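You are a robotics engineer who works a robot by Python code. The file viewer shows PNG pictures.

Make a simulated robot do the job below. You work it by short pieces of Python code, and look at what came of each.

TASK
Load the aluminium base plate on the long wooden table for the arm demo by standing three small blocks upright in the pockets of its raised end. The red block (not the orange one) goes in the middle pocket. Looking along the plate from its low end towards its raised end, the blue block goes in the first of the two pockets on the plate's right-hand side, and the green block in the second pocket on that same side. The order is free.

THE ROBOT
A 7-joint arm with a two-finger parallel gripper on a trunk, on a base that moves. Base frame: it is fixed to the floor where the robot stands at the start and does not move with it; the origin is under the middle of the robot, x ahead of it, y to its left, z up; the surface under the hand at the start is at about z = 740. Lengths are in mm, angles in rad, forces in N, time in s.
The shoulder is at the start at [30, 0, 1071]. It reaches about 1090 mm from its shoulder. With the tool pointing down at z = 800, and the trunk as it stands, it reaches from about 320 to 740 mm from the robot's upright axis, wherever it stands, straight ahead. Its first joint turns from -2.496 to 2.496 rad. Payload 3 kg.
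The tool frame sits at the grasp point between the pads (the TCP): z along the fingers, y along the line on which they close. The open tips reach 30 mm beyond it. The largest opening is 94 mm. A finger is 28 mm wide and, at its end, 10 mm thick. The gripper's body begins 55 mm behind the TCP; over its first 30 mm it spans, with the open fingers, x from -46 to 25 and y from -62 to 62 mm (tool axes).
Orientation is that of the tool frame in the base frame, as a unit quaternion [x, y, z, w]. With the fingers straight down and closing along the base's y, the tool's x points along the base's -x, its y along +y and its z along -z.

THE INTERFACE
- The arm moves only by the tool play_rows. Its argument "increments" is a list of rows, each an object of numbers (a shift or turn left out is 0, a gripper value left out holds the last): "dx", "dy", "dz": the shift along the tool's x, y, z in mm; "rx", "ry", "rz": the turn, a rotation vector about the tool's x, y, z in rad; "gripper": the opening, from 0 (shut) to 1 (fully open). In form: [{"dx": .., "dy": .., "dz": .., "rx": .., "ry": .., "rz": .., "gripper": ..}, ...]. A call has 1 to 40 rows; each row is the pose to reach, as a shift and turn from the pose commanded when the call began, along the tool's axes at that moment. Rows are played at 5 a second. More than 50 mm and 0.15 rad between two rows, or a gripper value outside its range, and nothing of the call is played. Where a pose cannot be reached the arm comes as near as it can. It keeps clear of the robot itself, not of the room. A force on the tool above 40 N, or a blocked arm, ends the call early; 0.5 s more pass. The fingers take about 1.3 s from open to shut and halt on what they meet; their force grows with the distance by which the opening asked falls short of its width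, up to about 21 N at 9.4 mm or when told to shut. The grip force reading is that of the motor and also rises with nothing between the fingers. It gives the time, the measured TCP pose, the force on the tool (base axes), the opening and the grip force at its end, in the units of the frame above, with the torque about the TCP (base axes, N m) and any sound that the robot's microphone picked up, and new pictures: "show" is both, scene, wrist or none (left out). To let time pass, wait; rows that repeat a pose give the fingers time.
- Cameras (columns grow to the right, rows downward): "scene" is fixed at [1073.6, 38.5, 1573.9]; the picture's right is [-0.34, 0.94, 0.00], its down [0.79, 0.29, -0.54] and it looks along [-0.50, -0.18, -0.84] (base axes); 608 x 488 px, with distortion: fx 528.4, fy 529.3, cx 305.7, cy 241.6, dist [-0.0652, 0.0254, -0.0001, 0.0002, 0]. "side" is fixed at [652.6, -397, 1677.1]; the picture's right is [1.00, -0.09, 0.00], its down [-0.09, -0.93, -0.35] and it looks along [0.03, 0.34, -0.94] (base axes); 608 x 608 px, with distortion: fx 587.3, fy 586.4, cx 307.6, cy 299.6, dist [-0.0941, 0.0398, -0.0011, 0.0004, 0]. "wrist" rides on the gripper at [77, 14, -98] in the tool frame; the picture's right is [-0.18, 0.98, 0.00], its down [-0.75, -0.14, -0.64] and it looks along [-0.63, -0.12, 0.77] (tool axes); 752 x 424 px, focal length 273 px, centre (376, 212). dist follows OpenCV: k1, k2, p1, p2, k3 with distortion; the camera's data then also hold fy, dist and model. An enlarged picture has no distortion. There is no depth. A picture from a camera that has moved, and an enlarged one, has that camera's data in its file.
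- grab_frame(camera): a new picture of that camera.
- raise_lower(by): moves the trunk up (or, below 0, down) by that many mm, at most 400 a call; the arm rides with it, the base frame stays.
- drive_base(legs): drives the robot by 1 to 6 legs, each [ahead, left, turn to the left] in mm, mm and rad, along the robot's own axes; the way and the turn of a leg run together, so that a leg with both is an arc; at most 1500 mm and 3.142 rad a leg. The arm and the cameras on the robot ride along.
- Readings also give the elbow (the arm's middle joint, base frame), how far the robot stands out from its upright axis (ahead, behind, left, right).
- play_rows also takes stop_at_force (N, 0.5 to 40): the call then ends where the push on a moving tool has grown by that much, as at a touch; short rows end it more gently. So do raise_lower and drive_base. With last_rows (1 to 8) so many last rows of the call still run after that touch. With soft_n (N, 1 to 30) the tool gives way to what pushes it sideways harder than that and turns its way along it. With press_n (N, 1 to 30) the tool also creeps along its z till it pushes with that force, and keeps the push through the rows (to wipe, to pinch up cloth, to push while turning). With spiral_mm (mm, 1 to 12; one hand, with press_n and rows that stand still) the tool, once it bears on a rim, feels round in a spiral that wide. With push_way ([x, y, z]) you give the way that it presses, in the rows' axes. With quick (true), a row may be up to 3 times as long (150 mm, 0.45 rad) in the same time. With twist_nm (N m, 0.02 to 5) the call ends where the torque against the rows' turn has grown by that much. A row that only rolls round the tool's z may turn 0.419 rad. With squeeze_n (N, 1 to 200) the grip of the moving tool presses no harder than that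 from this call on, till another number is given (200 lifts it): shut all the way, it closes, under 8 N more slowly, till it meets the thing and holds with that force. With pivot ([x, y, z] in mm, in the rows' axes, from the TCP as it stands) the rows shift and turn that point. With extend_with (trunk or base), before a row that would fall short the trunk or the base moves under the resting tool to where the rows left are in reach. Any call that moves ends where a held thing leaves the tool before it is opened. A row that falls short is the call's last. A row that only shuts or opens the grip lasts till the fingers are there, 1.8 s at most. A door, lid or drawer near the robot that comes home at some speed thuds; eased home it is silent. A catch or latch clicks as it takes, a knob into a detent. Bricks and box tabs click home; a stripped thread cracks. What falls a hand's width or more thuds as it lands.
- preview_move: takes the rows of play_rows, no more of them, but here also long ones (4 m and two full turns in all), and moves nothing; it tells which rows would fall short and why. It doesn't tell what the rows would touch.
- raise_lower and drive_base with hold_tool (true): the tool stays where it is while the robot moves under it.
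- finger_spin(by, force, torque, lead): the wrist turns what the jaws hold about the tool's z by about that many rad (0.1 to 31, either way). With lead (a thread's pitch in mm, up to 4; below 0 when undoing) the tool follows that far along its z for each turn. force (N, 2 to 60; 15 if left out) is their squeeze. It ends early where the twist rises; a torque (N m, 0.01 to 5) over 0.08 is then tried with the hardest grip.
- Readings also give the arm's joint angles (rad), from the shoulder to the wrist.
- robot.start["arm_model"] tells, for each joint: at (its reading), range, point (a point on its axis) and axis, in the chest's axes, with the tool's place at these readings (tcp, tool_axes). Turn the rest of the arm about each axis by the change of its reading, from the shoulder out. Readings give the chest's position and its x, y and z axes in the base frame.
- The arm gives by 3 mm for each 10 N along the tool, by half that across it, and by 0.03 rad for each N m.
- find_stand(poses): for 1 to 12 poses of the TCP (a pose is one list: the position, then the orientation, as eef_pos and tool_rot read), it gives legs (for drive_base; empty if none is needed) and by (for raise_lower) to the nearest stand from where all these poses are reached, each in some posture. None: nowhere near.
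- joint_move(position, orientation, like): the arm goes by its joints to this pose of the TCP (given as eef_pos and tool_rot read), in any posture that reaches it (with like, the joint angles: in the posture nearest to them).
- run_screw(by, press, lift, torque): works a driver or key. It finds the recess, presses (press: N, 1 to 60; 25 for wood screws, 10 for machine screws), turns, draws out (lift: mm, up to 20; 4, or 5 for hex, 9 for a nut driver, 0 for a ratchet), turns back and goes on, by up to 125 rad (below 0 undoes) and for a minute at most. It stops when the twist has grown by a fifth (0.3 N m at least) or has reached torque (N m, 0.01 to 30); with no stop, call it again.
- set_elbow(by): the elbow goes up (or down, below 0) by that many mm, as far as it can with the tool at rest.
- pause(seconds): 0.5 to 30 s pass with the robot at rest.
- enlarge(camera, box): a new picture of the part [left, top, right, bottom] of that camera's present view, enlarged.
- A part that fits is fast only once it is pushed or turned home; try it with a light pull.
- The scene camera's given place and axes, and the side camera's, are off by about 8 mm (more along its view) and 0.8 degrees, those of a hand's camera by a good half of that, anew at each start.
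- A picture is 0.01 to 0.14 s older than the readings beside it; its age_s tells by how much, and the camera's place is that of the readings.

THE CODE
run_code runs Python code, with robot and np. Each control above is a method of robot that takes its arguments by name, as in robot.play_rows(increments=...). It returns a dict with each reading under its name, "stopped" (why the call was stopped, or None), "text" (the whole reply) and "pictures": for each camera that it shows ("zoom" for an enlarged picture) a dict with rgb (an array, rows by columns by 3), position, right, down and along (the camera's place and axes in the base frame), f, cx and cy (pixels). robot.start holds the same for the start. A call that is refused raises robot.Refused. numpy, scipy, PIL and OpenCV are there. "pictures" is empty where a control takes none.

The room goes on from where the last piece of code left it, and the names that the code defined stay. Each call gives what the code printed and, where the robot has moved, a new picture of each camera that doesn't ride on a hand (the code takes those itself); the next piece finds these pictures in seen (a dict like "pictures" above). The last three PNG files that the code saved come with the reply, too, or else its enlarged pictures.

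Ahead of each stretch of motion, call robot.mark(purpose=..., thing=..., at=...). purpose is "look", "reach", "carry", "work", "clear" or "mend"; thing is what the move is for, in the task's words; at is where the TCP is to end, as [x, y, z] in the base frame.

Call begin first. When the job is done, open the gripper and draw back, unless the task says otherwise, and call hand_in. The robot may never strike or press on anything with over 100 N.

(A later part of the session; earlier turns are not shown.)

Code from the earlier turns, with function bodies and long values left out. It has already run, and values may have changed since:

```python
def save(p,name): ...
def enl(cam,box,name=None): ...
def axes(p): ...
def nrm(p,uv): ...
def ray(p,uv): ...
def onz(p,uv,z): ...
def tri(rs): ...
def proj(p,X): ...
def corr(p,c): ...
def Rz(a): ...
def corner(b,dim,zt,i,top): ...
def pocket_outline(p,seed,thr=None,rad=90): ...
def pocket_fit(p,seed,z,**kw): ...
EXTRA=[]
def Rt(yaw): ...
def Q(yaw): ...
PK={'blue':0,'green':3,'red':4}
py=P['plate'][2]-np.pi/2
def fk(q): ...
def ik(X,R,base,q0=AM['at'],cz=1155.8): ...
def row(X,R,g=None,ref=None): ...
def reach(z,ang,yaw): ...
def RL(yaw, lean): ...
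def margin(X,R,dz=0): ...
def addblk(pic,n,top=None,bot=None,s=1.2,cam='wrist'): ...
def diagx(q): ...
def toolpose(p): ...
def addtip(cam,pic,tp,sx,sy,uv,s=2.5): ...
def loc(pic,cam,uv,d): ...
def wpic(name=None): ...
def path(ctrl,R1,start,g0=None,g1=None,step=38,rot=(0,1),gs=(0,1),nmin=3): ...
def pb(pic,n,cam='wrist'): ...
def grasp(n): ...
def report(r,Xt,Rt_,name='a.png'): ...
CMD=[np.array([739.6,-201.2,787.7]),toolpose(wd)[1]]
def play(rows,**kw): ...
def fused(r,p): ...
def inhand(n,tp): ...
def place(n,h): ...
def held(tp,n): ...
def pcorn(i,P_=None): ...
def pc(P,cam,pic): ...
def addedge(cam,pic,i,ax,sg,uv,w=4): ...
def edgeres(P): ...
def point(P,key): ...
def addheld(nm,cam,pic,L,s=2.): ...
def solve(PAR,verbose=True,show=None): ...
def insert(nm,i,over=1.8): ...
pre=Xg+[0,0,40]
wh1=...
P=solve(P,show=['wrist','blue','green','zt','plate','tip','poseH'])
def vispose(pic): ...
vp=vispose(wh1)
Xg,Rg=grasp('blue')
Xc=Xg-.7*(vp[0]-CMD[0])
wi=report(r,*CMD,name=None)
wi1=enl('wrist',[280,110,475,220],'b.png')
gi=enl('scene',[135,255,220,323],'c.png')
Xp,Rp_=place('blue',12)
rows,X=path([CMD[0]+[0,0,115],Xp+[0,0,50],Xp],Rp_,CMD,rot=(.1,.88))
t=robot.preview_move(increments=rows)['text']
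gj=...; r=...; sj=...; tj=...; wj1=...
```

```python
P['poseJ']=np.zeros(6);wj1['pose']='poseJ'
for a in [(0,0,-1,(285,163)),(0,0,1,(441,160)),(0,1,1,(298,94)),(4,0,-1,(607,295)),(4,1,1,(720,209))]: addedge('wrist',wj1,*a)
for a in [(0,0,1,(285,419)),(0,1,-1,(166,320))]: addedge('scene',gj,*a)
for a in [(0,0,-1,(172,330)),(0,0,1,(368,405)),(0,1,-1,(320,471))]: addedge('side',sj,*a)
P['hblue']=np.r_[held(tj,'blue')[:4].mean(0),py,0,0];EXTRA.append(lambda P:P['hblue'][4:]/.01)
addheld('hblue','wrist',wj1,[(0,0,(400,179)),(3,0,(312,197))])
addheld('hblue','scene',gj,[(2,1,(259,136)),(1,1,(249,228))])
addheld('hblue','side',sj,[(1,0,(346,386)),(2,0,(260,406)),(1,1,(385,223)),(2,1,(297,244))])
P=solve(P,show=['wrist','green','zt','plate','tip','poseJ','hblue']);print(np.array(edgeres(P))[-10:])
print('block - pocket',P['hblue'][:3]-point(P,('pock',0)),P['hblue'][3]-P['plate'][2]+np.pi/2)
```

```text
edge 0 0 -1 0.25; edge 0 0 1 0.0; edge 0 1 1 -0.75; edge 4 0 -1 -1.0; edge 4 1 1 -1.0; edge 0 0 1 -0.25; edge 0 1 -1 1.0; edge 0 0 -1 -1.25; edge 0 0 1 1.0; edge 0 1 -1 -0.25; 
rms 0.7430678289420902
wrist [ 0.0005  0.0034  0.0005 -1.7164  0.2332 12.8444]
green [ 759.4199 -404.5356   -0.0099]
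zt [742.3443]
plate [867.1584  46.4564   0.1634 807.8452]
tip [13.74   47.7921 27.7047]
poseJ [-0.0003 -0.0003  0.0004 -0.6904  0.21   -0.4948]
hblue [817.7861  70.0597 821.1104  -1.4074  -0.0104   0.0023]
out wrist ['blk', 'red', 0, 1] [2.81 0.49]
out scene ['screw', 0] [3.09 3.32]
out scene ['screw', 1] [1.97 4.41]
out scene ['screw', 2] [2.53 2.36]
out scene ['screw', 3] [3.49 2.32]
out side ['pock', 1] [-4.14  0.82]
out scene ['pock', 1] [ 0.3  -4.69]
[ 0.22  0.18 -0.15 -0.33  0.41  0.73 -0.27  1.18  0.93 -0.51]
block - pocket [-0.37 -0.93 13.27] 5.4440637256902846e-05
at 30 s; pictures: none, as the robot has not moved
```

```python
r=insert('hblue',0)
wk=report(r,*CMD,name=None)
wk1=enl('wrist',[280,70,475,180],'b.png')
sk=enl('side',[367,183,413,229],'c.png')
```

```text
STOPPED stopped in row 9: the force on the tool changed by as much as was asked; the commanded pose now lies on the row's line, as far along as the tool got
planned 24.26515782380534 went 22.88409286437866
t: 32.1
eef_pos: [818.0, 77.0, 844.1]
tool_rot: [0.641, 0.752, -0.099, 0.119]
force: [-0.9, 0.0, -0.4]
ft_torque: [-0.03, -0.06, -0.03]
opening: 10.9
gripper_force: 21.1
joint angles: [-0.148, 0.501, -0.052, 0.063, -0.305, 0.475, 1.717]
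elbow: [592.9, 106.8, 1155.2]
joints allow a turn about the tool's z of: [1.396, -4.712]
trunk travel left (down, up): [-62.0, 328.0]
robot x, y, heading: [75.3, 1.6, 0.004]
stands out: [795.0, 266.0, 236.0, 236.0]
chest position: [81.1, 0.8, 1054.2]
chest axes: [[1.0, 0.0015, -0.0034], [-0.0015, 1.0, -0.0013], [0.0034, 0.0013, 1.0]]
stops so far: 1
stopped in row 9: the force on the tool changed by as much as was asked; the commanded pose now lies on the row's line, as far along as the tool got
cam pose [818.76  75.98 843.67] err [ 0.38 -0.51 -0.22] mrad [0. 0. 0.]
at 32 s; pictures: scene, side, b.png, c.png
```

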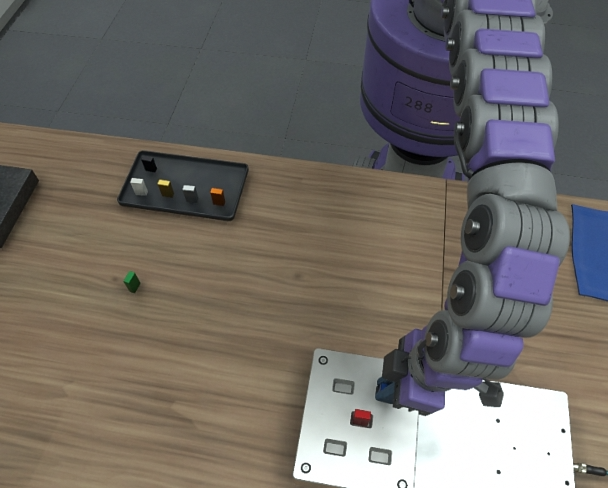

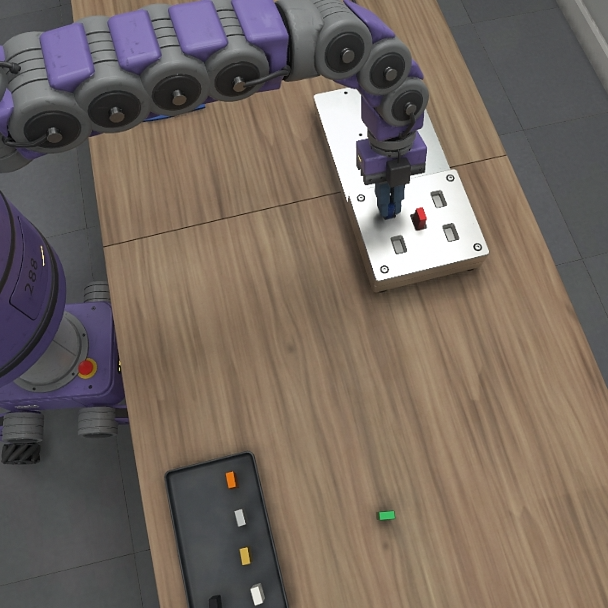

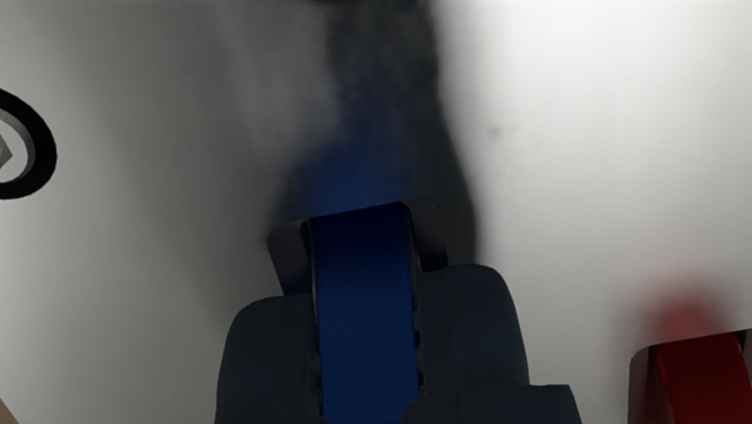

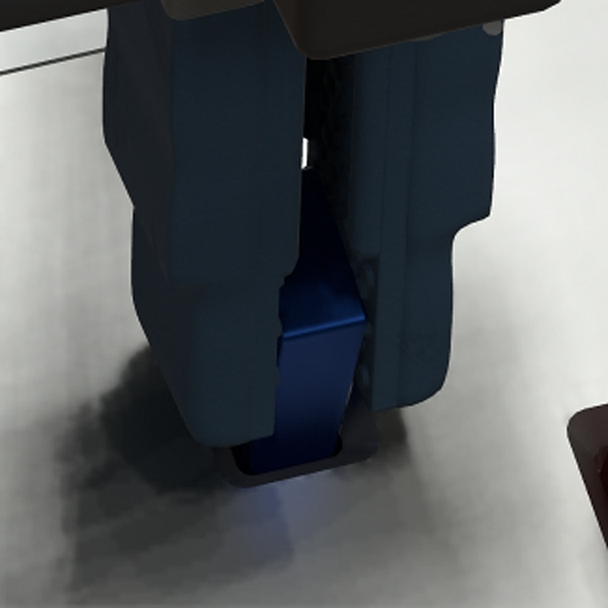

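```python
CMD=[np.array([Xp[0]+.37,Xp[1]+.93,843.4]),Rp_]
robot.mark(purpose='clear',thing='blue block',at=[float(x) for x in CMD[0]])
r=play([dict(gripper=.29)]);print(r['opening'],r['force'])
Xg,Rg=grasp('green');pre=Xg+[0,0,40]
rows,X=path([CMD[0]+[0,0,45],CMD[0]+[-2,-8,85],pre+[0,0,75],pre],Rg,CMD,rot=(.2,.9))
t=robot.preview_move(increments=rows)['text'];print(len(rows),t,pre)
if t.startswith('every') and r['opening']>23:
    robot.mark(purpose='reach',thing='green block',at=[float(x) for x in Xg])
    r=play(rows)
    wl=report(r,*CMD)
    wl1=enl('wrist',[290,62,460,158],'b.png');pb(wl1,'green')
    sl=enl('side',[369,171,469,271],'c.png')
```

```text
27.3 [0.4, -0.1, 0.4]
21 every row is in reach [ 754.34 -404.49  828.78]
t: 38.1
eef_pos: [751.6, -404.1, 831.3]
tool_rot: [0.009, 0.989, -0.005, 0.151]
force: [-0.4, 0.3, -0.3]
ft_torque: [0.0, 0.0, 0.01]
opening: 27.3
gripper_force: 0.0
joint angles: [0.318, 0.497, 0.211, 0.082, 0.183, 0.36, -0.791]
elbow: [518.2, -266.8, 1149.7]
joints allow a turn about the tool's z of: [3.84, -2.443]
trunk travel left (down, up): [-62.0, 328.0]
robot x, y, heading: [75.4, 1.6, 0.004]
stands out: [699.0, 266.0, 235.0, 471.0]
chest position: [80.0, -2.5, 1054.5]
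chest axes: [[1.0, 0.0015, -0.0029], [-0.0015, 1.0, 0.002], [0.0029, -0.002, 1.0]]
stops so far: 1
cam pose [ 752.65 -402.89  830.81] err [-1.69  1.59  2.03] mrad [-3.95 -2.96 -8.69]
green top [[401.0, 241.0], [431.0, 383.0], [345.0, 398.0], [304.0, 260.0]] bot [[383.0, 45.0], [411.0, 191.0], [335.0, 205.0], [299.0, 63.0]]
at 38 s; pictures: scene, side, a.png, b.png, c.png
```

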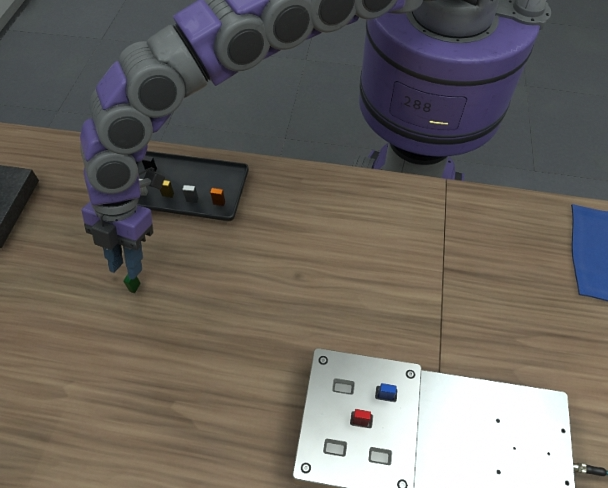

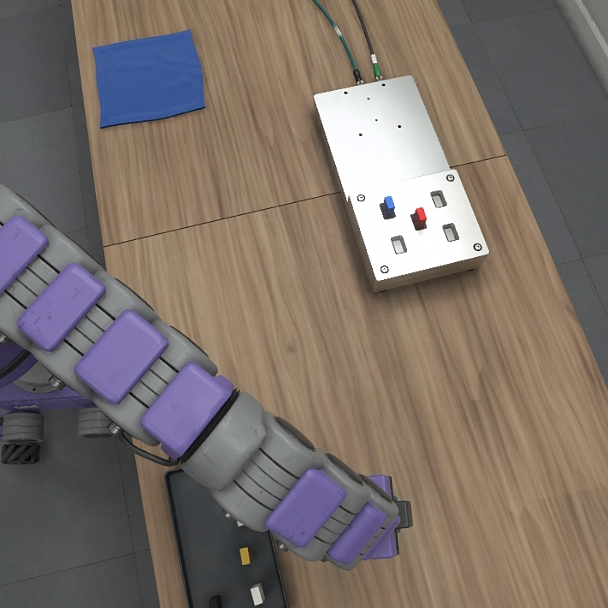

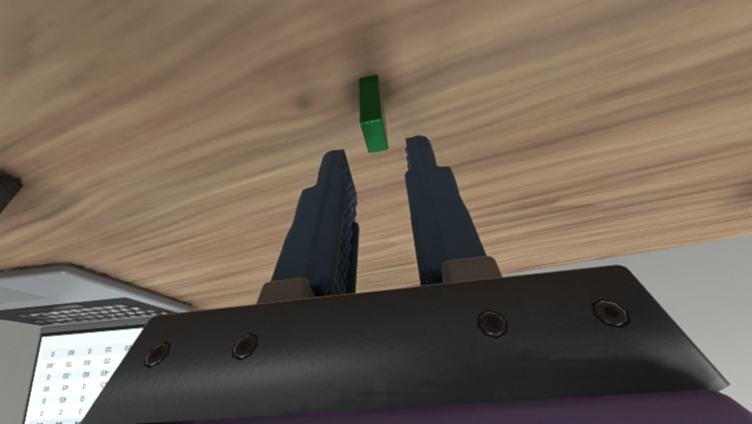

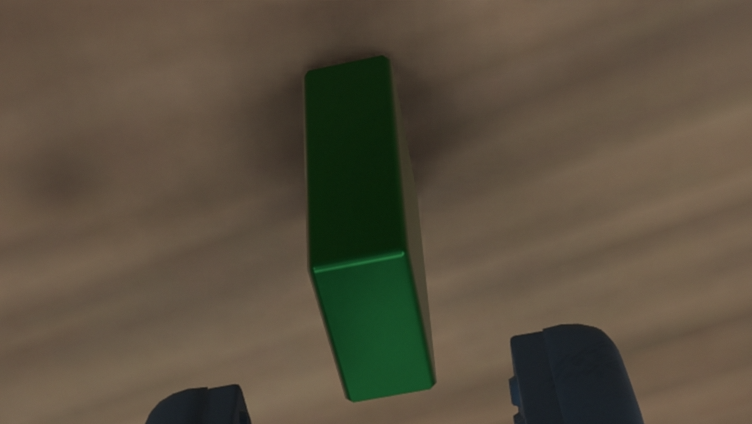

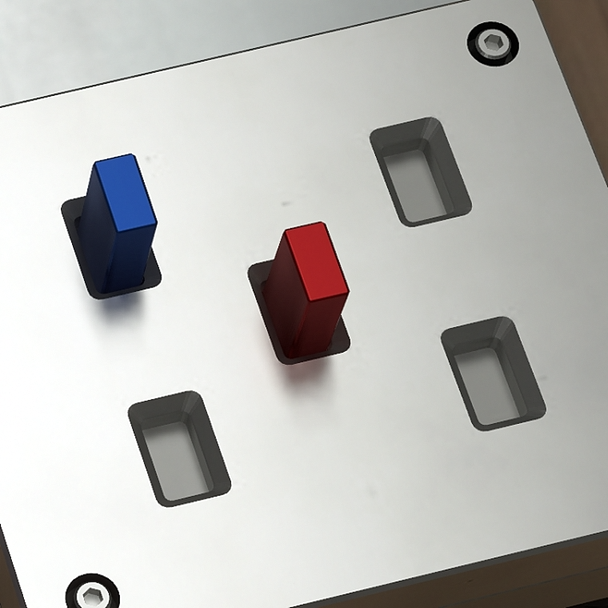

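```python
P['poseL']=np.zeros(6);wl1['pose']='poseL'
addblk(wl1,'green',{0:(407,250),1:(436,388),2:(349,403),3:(309,269)},{0:(389,54),3:(305,72)},2)
P=solve(P,show=['wrist','green','zt','plate','tip','poseL'])
vp=vispose(wl1);print(vp[0],CMD[0])
Xg,Rg=grasp('green');Xc=Xg-.7*(vp[0]-CMD[0]);print(Xg,Xc)
assert np.linalg.norm(Xc-Xg)<3.5
rows,X=path([Xc],Rz(.006)@Rg,CMD,.29,.25,step=15)
t=robot.preview_move(increments=rows)['text'];print(t);assert t.startswith('every')
rows.append(dict(rows[-1],gripper=0.))
r=play(rows)
wm=report(r,*CMD,name=None)
wm1=enl('wrist',[280,110,475,220],'b.png');pb(wm1,'green')
gm=enl('scene',[85,235,170,303],'c.png');pb(gm,'green','scene')
```

```text
rms 0.7330505982472708
wrist [ 0.0003  0.0036  0.0003 -1.7361  0.3954 12.5457]
green [ 759.552  -404.477    -0.0087]
zt [742.6848]
plate [867.124   46.5713   0.1637 808.1814]
tip [13.75   47.8201 27.4389]
poseL [ 0.0002 -0.0003 -0.0001 -0.4338 -0.4404 -0.6308]
out wrist ['blk', 'red', 0, 1] [2.8  0.52]
out scene ['screw', 0] [3.09 3.29]
out scene ['screw', 1] [1.97 4.41]
out scene ['screw', 2] [2.54 2.37]
out scene ['screw', 3] [3.49 2.3 ]
out side ['pock', 1] [-4.13  0.82]
out scene ['pock', 1] [ 0.3  -4.68]
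[ 751.8  -403.21  830.74] [ 754.34 -404.49  828.78]
[ 754.55 -404.43  788.87] [ 756.32 -405.33  787.5 ]
every row is in reach
t: 39.8
eef_pos: [755.4, -405.8, 789.2]
tool_rot: [0.004, 0.989, 0.0, 0.151]
force: [-0.6, -1.1, 0.2]
ft_torque: [0.0, -0.02, -0.02]
opening: 11.3
gripper_force: 20.9
joint angles: [0.337, 0.536, 0.197, 0.058, 0.241, 0.361, -0.808]
elbow: [519.6, -267.8, 1107.3]
joints allow a turn about the tool's z of: [3.84, -2.443]
trunk travel left (down, up): [-62.0, 328.0]
robot x, y, heading: [75.4, 1.6, 0.004]
stands out: [702.0, 266.0, 235.0, 474.0]
chest position: [80.1, -2.6, 1054.5]
chest axes: [[1.0, 0.0015, -0.003], [-0.0015, 1.0, 0.0021], [0.003, -0.0021, 1.0]]
stops so far: 1
cam pose [ 753.83 -404.96  788.65] err [-2.5   0.37  1.16] mrad [ 2.33 -0.49 -6.28]
green top [[431.0, 273.0], [454.0, 385.0], [364.0, 398.0], [327.0, 289.0]] bot [[404.0, 33.0], [426.0, 158.0], [350.0, 171.0], [317.0, 49.0]]
green top [[359.0, 267.0], [314.0, 341.0], [274.0, 328.0], [320.0, 254.0]] bot [[401.0, 342.0], [358.0, 414.0], [319.0, 400.0], [363.0, 329.0]]
at 40 s; pictures: scene, side, b.png, c.png
```

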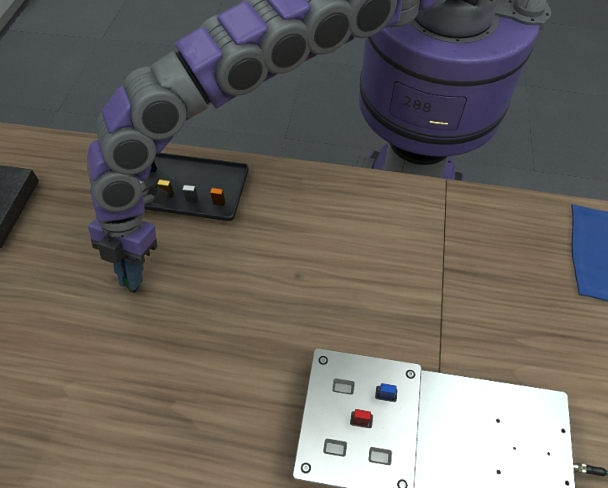

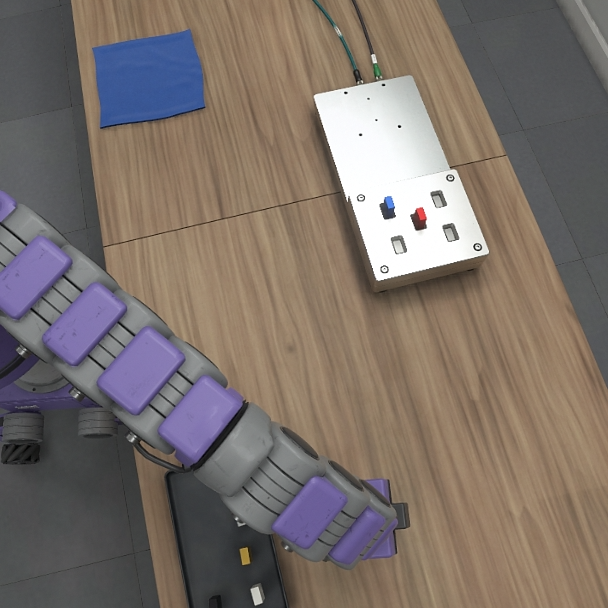

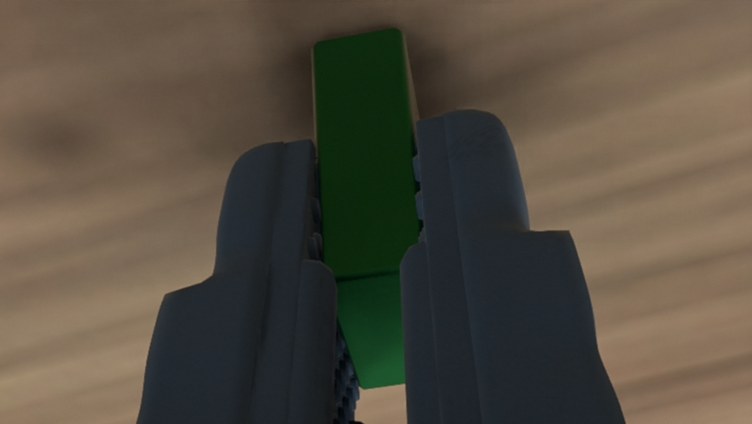

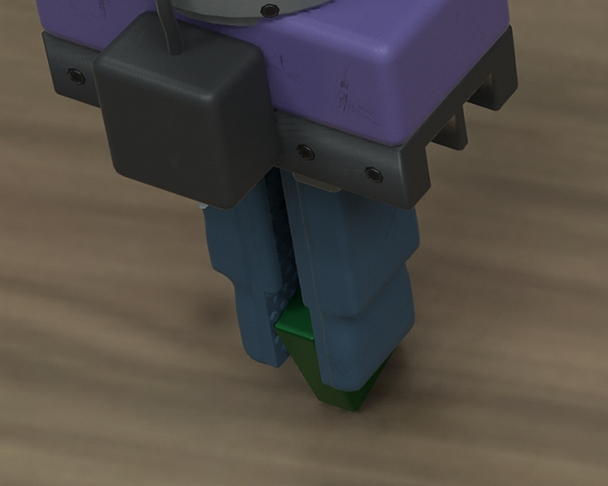

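```python
HT,HL=inhand('green',fused(r,wm));HT[0]=(HT[0]+9.3)/2;HL=.298
Xp,Rp_=place('green',11);Xp=Xp+[.3,.6,0]
rows,X=path([CMD[0]+[0,0,110],Xp+[0,0,55],Xp],Rp_,CMD,rot=(.1,.88))
t=robot.preview_move(increments=rows)['text'];print(len(rows),t,Xp);print(X[-8:])
if t.startswith('every'):
    robot.mark(purpose='carry',thing='green block',at=[float(x) for x in place('green',-11)[0]])
    r=play(rows)
    wn=report(r,*CMD,name=None);tn=fused(r,wn)
    wn1=enl('wrist',[280,70,475,180],'a.png')
    gn=enl('scene',[319,359,369,399],'b.png')
    sn=enl('side',[378,217,424,263],'c.png')
    for cam,p in (('wrist',wn1),('scene',gn),('side',sn)): print(cam,proj(corr(p,P[cam]),held(tn,'green')).round().tolist(),proj(corr(p,P[cam]),pcorn(3)).round().tolist())
```

```text
in hand [ 9.44  0.84 44.99]
lean 0.3017446635815371
18 every row is in reach [828.21  12.39 864.94]
[[ 801.45 -143.13  910.55]
 [ 807.73 -106.62  910.24]
 [ 814.    -70.17  907.93]
 [ 820.04  -35.12  902.34]
 [ 824.65   -8.32  893.01]
 [ 827.36    7.43  880.33]
 [ 828.16   12.09  869.05]
 [ 828.21   12.39  864.94]]
t: 44.5
eef_pos: [829.7, 11.8, 866.0]
tool_rot: [0.641, 0.752, -0.097, 0.115]
force: [0.0, 0.5, 0.7]
ft_torque: [0.0, 0.02, 0.0]
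opening: 11.3
gripper_force: 20.7
joint angles: [-0.337, 0.501, 0.141, 0.044, -0.321, 0.478, 1.508]
elbow: [595.9, 79.5, 1160.3]
joints allow a turn about the tool's z of: [1.571, -4.538]
trunk travel left (down, up): [-62.0, 328.0]
robot x, y, heading: [75.4, 1.6, 0.004]
stands out: [800.0, 266.0, 236.0, 236.0]
chest position: [81.9, 1.8, 1055.4]
chest axes: [[1.0, 0.0015, -0.0034], [-0.0015, 1.0, -0.0013], [0.0034, 0.0013, 1.0]]
stops so far: 1
cam pose [829.49  10.59 864.85] err [ 1.27 -1.8  -0.09] mrad [-1.98 -5.65 -4.47]
wrist [[396.0, 176.0], [420.0, 305.0], [342.0, 318.0], [307.0, 192.0], [422.0, 418.0], [446.0, 534.0], [355.0, 547.0], [316.0, 434.0]] [[248.0, 109.0], [410.0, 77.0], [441.0, 267.0], [305.0, 292.0]]
scene [[381.0, 375.0], [201.0, 343.0], [214.0, 254.0], [393.0, 285.0], [406.0, 272.0], [218.0, 239.0], [232.0, 147.0], [418.0, 180.0]] [[435.0, 273.0], [415.0, 438.0], [158.0, 394.0], [182.0, 230.0]]
side [[316.0, 235.0], [370.0, 394.0], [281.0, 415.0], [228.0, 256.0], [360.0, 85.0], [417.0, 250.0], [324.0, 271.0], [269.0, 107.0]] [[155.0, 269.0], [317.0, 231.0], [395.0, 458.0], [231.0, 497.0]]
at 44 s; pictures: scene, side, a.png, b.png, c.png
```

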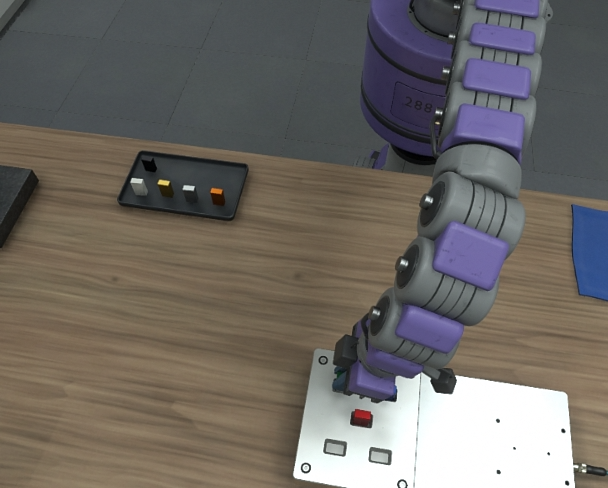

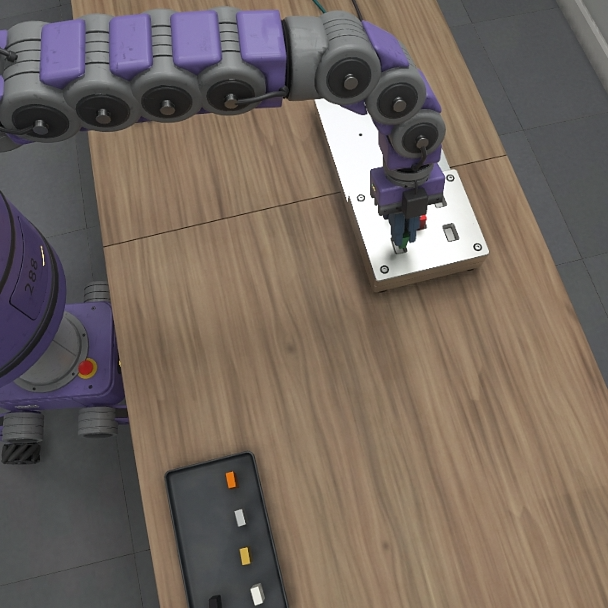

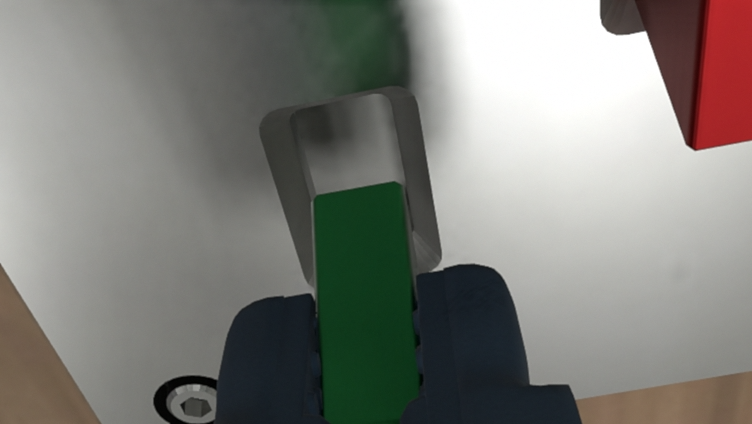

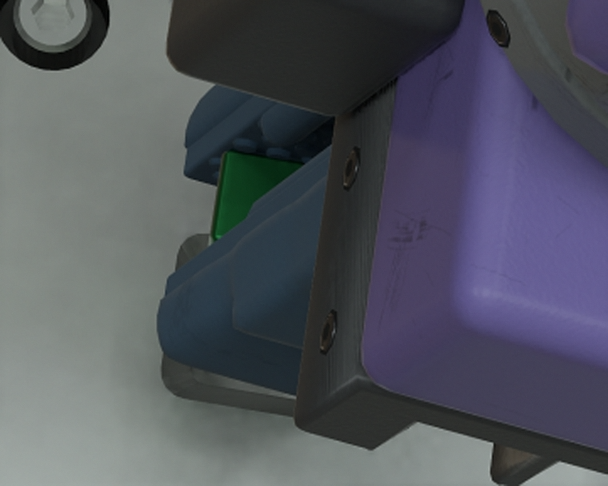

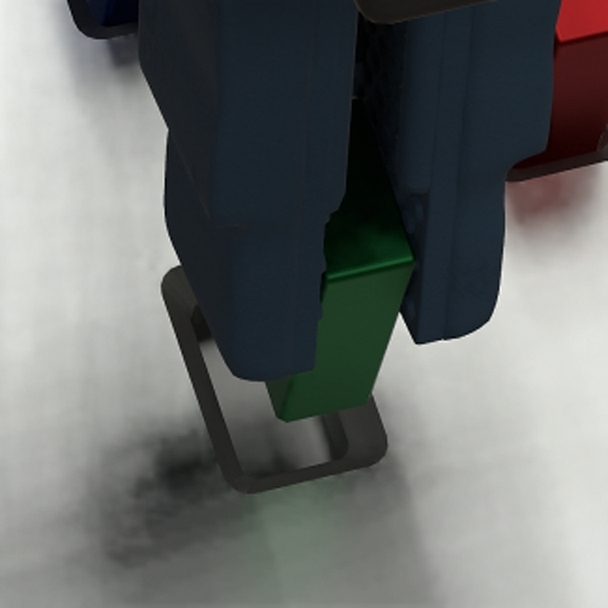

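```python
P['poseN']=np.zeros(6);wn1['pose']='poseN'
for a in [(3,0,-1,(280,200)),(3,0,1,(428,172)),(3,1,1,(285,107))]: addedge('wrist',wn1,*a)
for a in [(3,0,1,(240,408))]: addedge('scene',gn,*a)
for a in [(3,0,-1,(192,380)),(3,0,1,(380,418)),(3,1,-1,(315,479))]: addedge('side',sn,*a)
P['hgreen']=np.r_[held(tn,'green')[:4].mean(0),py,0,0];EXTRA.append(lambda P:P['hgreen'][4:]/.01)
addheld('hgreen','wrist',wn1,[(0,0,(401,180)),(3,0,(313,198))])
addheld('hgreen','scene',gn,[(2,1,(223,150)),(1,1,(211,241))])
addheld('hgreen','side',sn,[(1,0,(368,403)),(2,0,(281,424)),(1,1,(415,259)),(2,1,(323,280))])
P=solve(P,show=['plate','poseN','hgreen']);print(np.array(edgeres(P))[-7:])
d=P['hgreen'][:3]-point(P,('pock',3));da=P['hgreen'][3]-P['plate'][2]+np.pi/2;print('block - pocket',d,da)
if np.linalg.norm(d[:2])<3.5 and abs(da)<.03:
    r=insert('hgreen',3)
    wo=report(r,*CMD,name=None)
    wo1=enl('wrist',[280,70,475,180],'b.png')
    so=enl('side',[378,217,424,263],'c.png')
```

```text
edge 3 0 -1 -0.25; edge 3 0 1 0.5; edge 3 1 1 0.0; edge 3 0 1 0.0; edge 3 0 -1 -1.5; edge 3 0 1 0.25; edge 3 1 -1 -0.25; 
rms 0.717619876360835
plate [867.2084  46.3815   0.1629 808.3685]
poseN [ 0.0002 -0.0002 -0.     -0.5064 -0.2746 -0.279 ]
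hgreen [830.0884   6.324  818.7708  -1.4114  -0.0021  -0.0015]
out wrist ['blk', 'red', 0, 1] [2.79 0.53]
out scene ['screw', 0] [3.22 3.44]
out scene ['screw', 1] [1.94 4.38]
out scene ['screw', 3] [3.45 2.32]
out side ['pock', 1] [-4.07  0.72]
out scene ['pock', 1] [ 0.26 -4.52]
[ 0.4  -0.64  0.15 -0.09 -0.19 -0.54 -0.72]
block - pocket [ 1.44 -1.07 10.4 ] -0.003545317065710485
planned 21.402252298963504 went 23.202252298963458
t: 46.4
eef_pos: [827.6, 12.7, 843.5]
tool_rot: [0.641, 0.752, -0.097, 0.115]
force: [0.6, 2.0, 4.3]
ft_torque: [0.02, -0.02, 0.0]
opening: 11.3
gripper_force: 20.8
joint angles: [-0.342, 0.511, 0.145, 0.045, -0.314, 0.464, 1.517]
elbow: [596.0, 82.8, 1145.3]
joints allow a turn about the tool's z of: [1.571, -4.538]
trunk travel left (down, up): [-62.0, 328.0]
robot x, y, heading: [75.5, 1.6, 0.004]
stands out: [798.0, 266.0, 236.0, 236.0]
chest position: [81.7, 1.8, 1055.5]
chest axes: [[1.0, 0.0015, -0.0031], [-0.0015, 1.0, -0.0014], [0.0031, 0.0014, 1.0]]
stops so far: 1
cam pose [828.71  11.85 844.27] err [ 1.95 -1.61  2.52] mrad [-1.11 -6.27 -7.25]
at 46 s; pictures: scene, side, b.png, c.png
```

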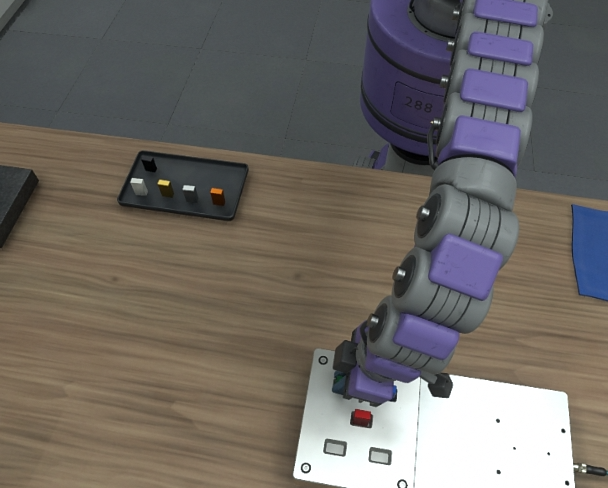

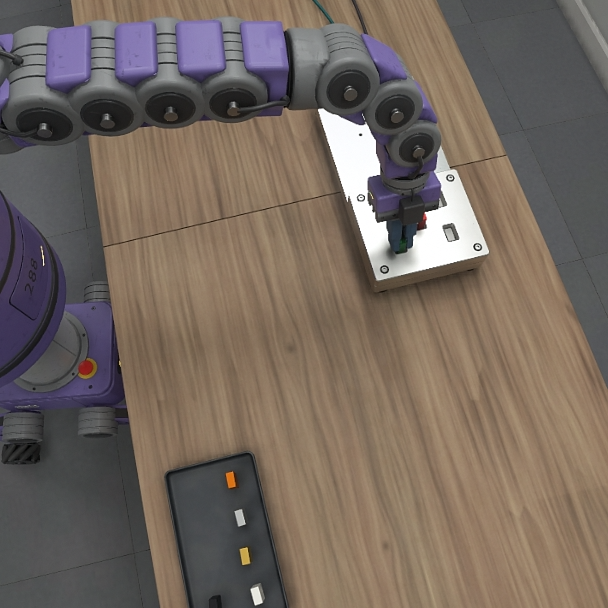

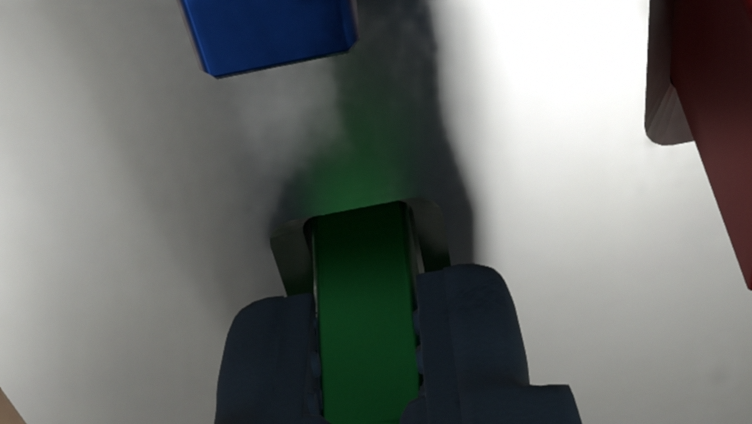

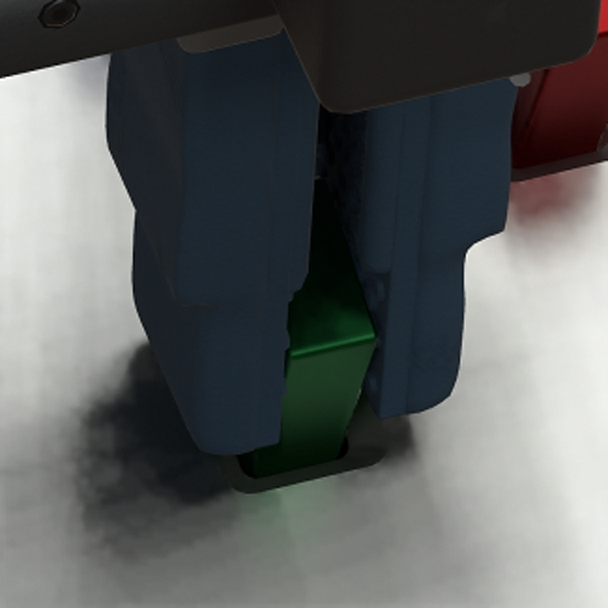

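```python
end=np.array([710,0,965.])
robot.mark(purpose='clear',thing='green block',at=[float(x) for x in end])
r=play([dict(gripper=.27)]);print(r['opening'],r['force'])
rows,X=path([CMD[0]+[0,0,50],CMD[0]+[-5,0,105],end],CMD[1],CMD,.27,1.,step=30,gs=(.45,1))
t=robot.preview_move(increments=rows)['text'];print(len(rows),t)
if t.startswith('every') and r['opening']>22:
    r=play(rows);print(r['text'])
    f1=enl('side',[369,171,469,271],'a.png')
    f2=enl('scene',[305,372,417,472],'b.png')
    for n,i in PK.items():
        X=point(P,('pock',i))+[0,0,P['dim'][2]-11];print(n,proj(corr(f1,P['side']),X),proj(corr(f2,P['scene']),X))
```

```text
24.8 [0.3, 0.1, 0.1]
10 every row is in reach
t: 49.6
eef_pos: [709.7, 1.8, 964.7]
tool_rot: [0.639, 0.754, -0.095, 0.118]
force: [-0.7, 0.5, 0.4]
ft_torque: [-0.01, 0.01, -0.01]
opening: 94.1
gripper_force: 0.0
joint angles: [-0.311, 0.286, 0.154, 0.3, -0.571, 0.365, 1.758]
elbow: [513.7, 46.7, 1326.3]
joints allow a turn about the tool's z of: [1.222, -4.712]
trunk travel left (down, up): [-62.0, 328.0]
robot x, y, heading: [75.3, 1.6, 0.004]
stands out: [695.0, 266.0, 236.0, 236.0]
chest position: [80.0, 0.4, 1055.2]
chest axes: [[1.0, 0.0016, -0.0028], [-0.0016, 1.0, -0.0009], [0.0028, 0.0009, 1.0]]
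stops so far: 1
blue [[121.68 192.28]] [[434.52  76.68]]
green [[193.12 401.41]] [[223.54  40.65]]
red [[316.56 258.19]] [[311.95 205.14]]
at 50 s; pictures: scene, side, a.png, b.png
```

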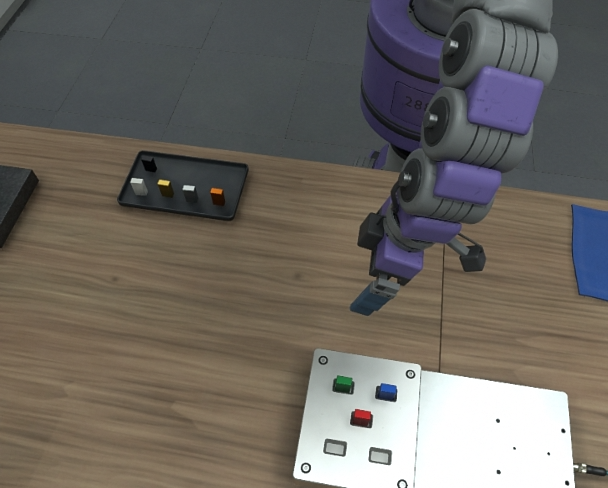

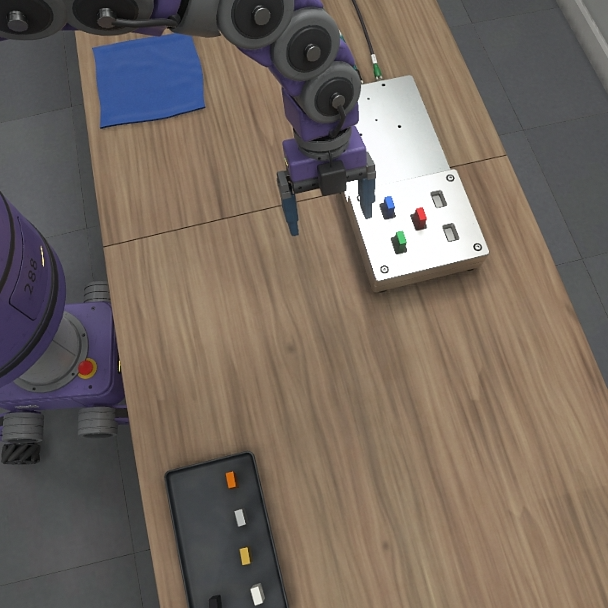

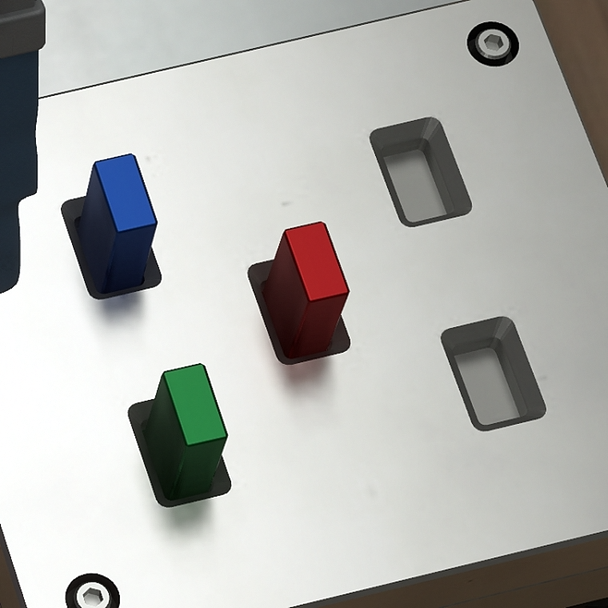

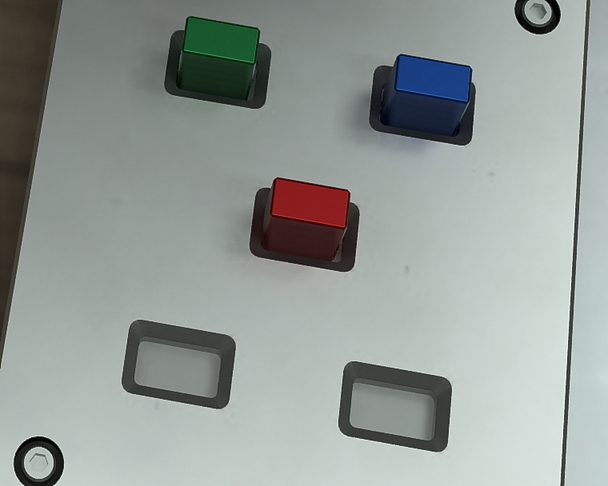

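Request:
hand_in()

```text
Handed in.
```

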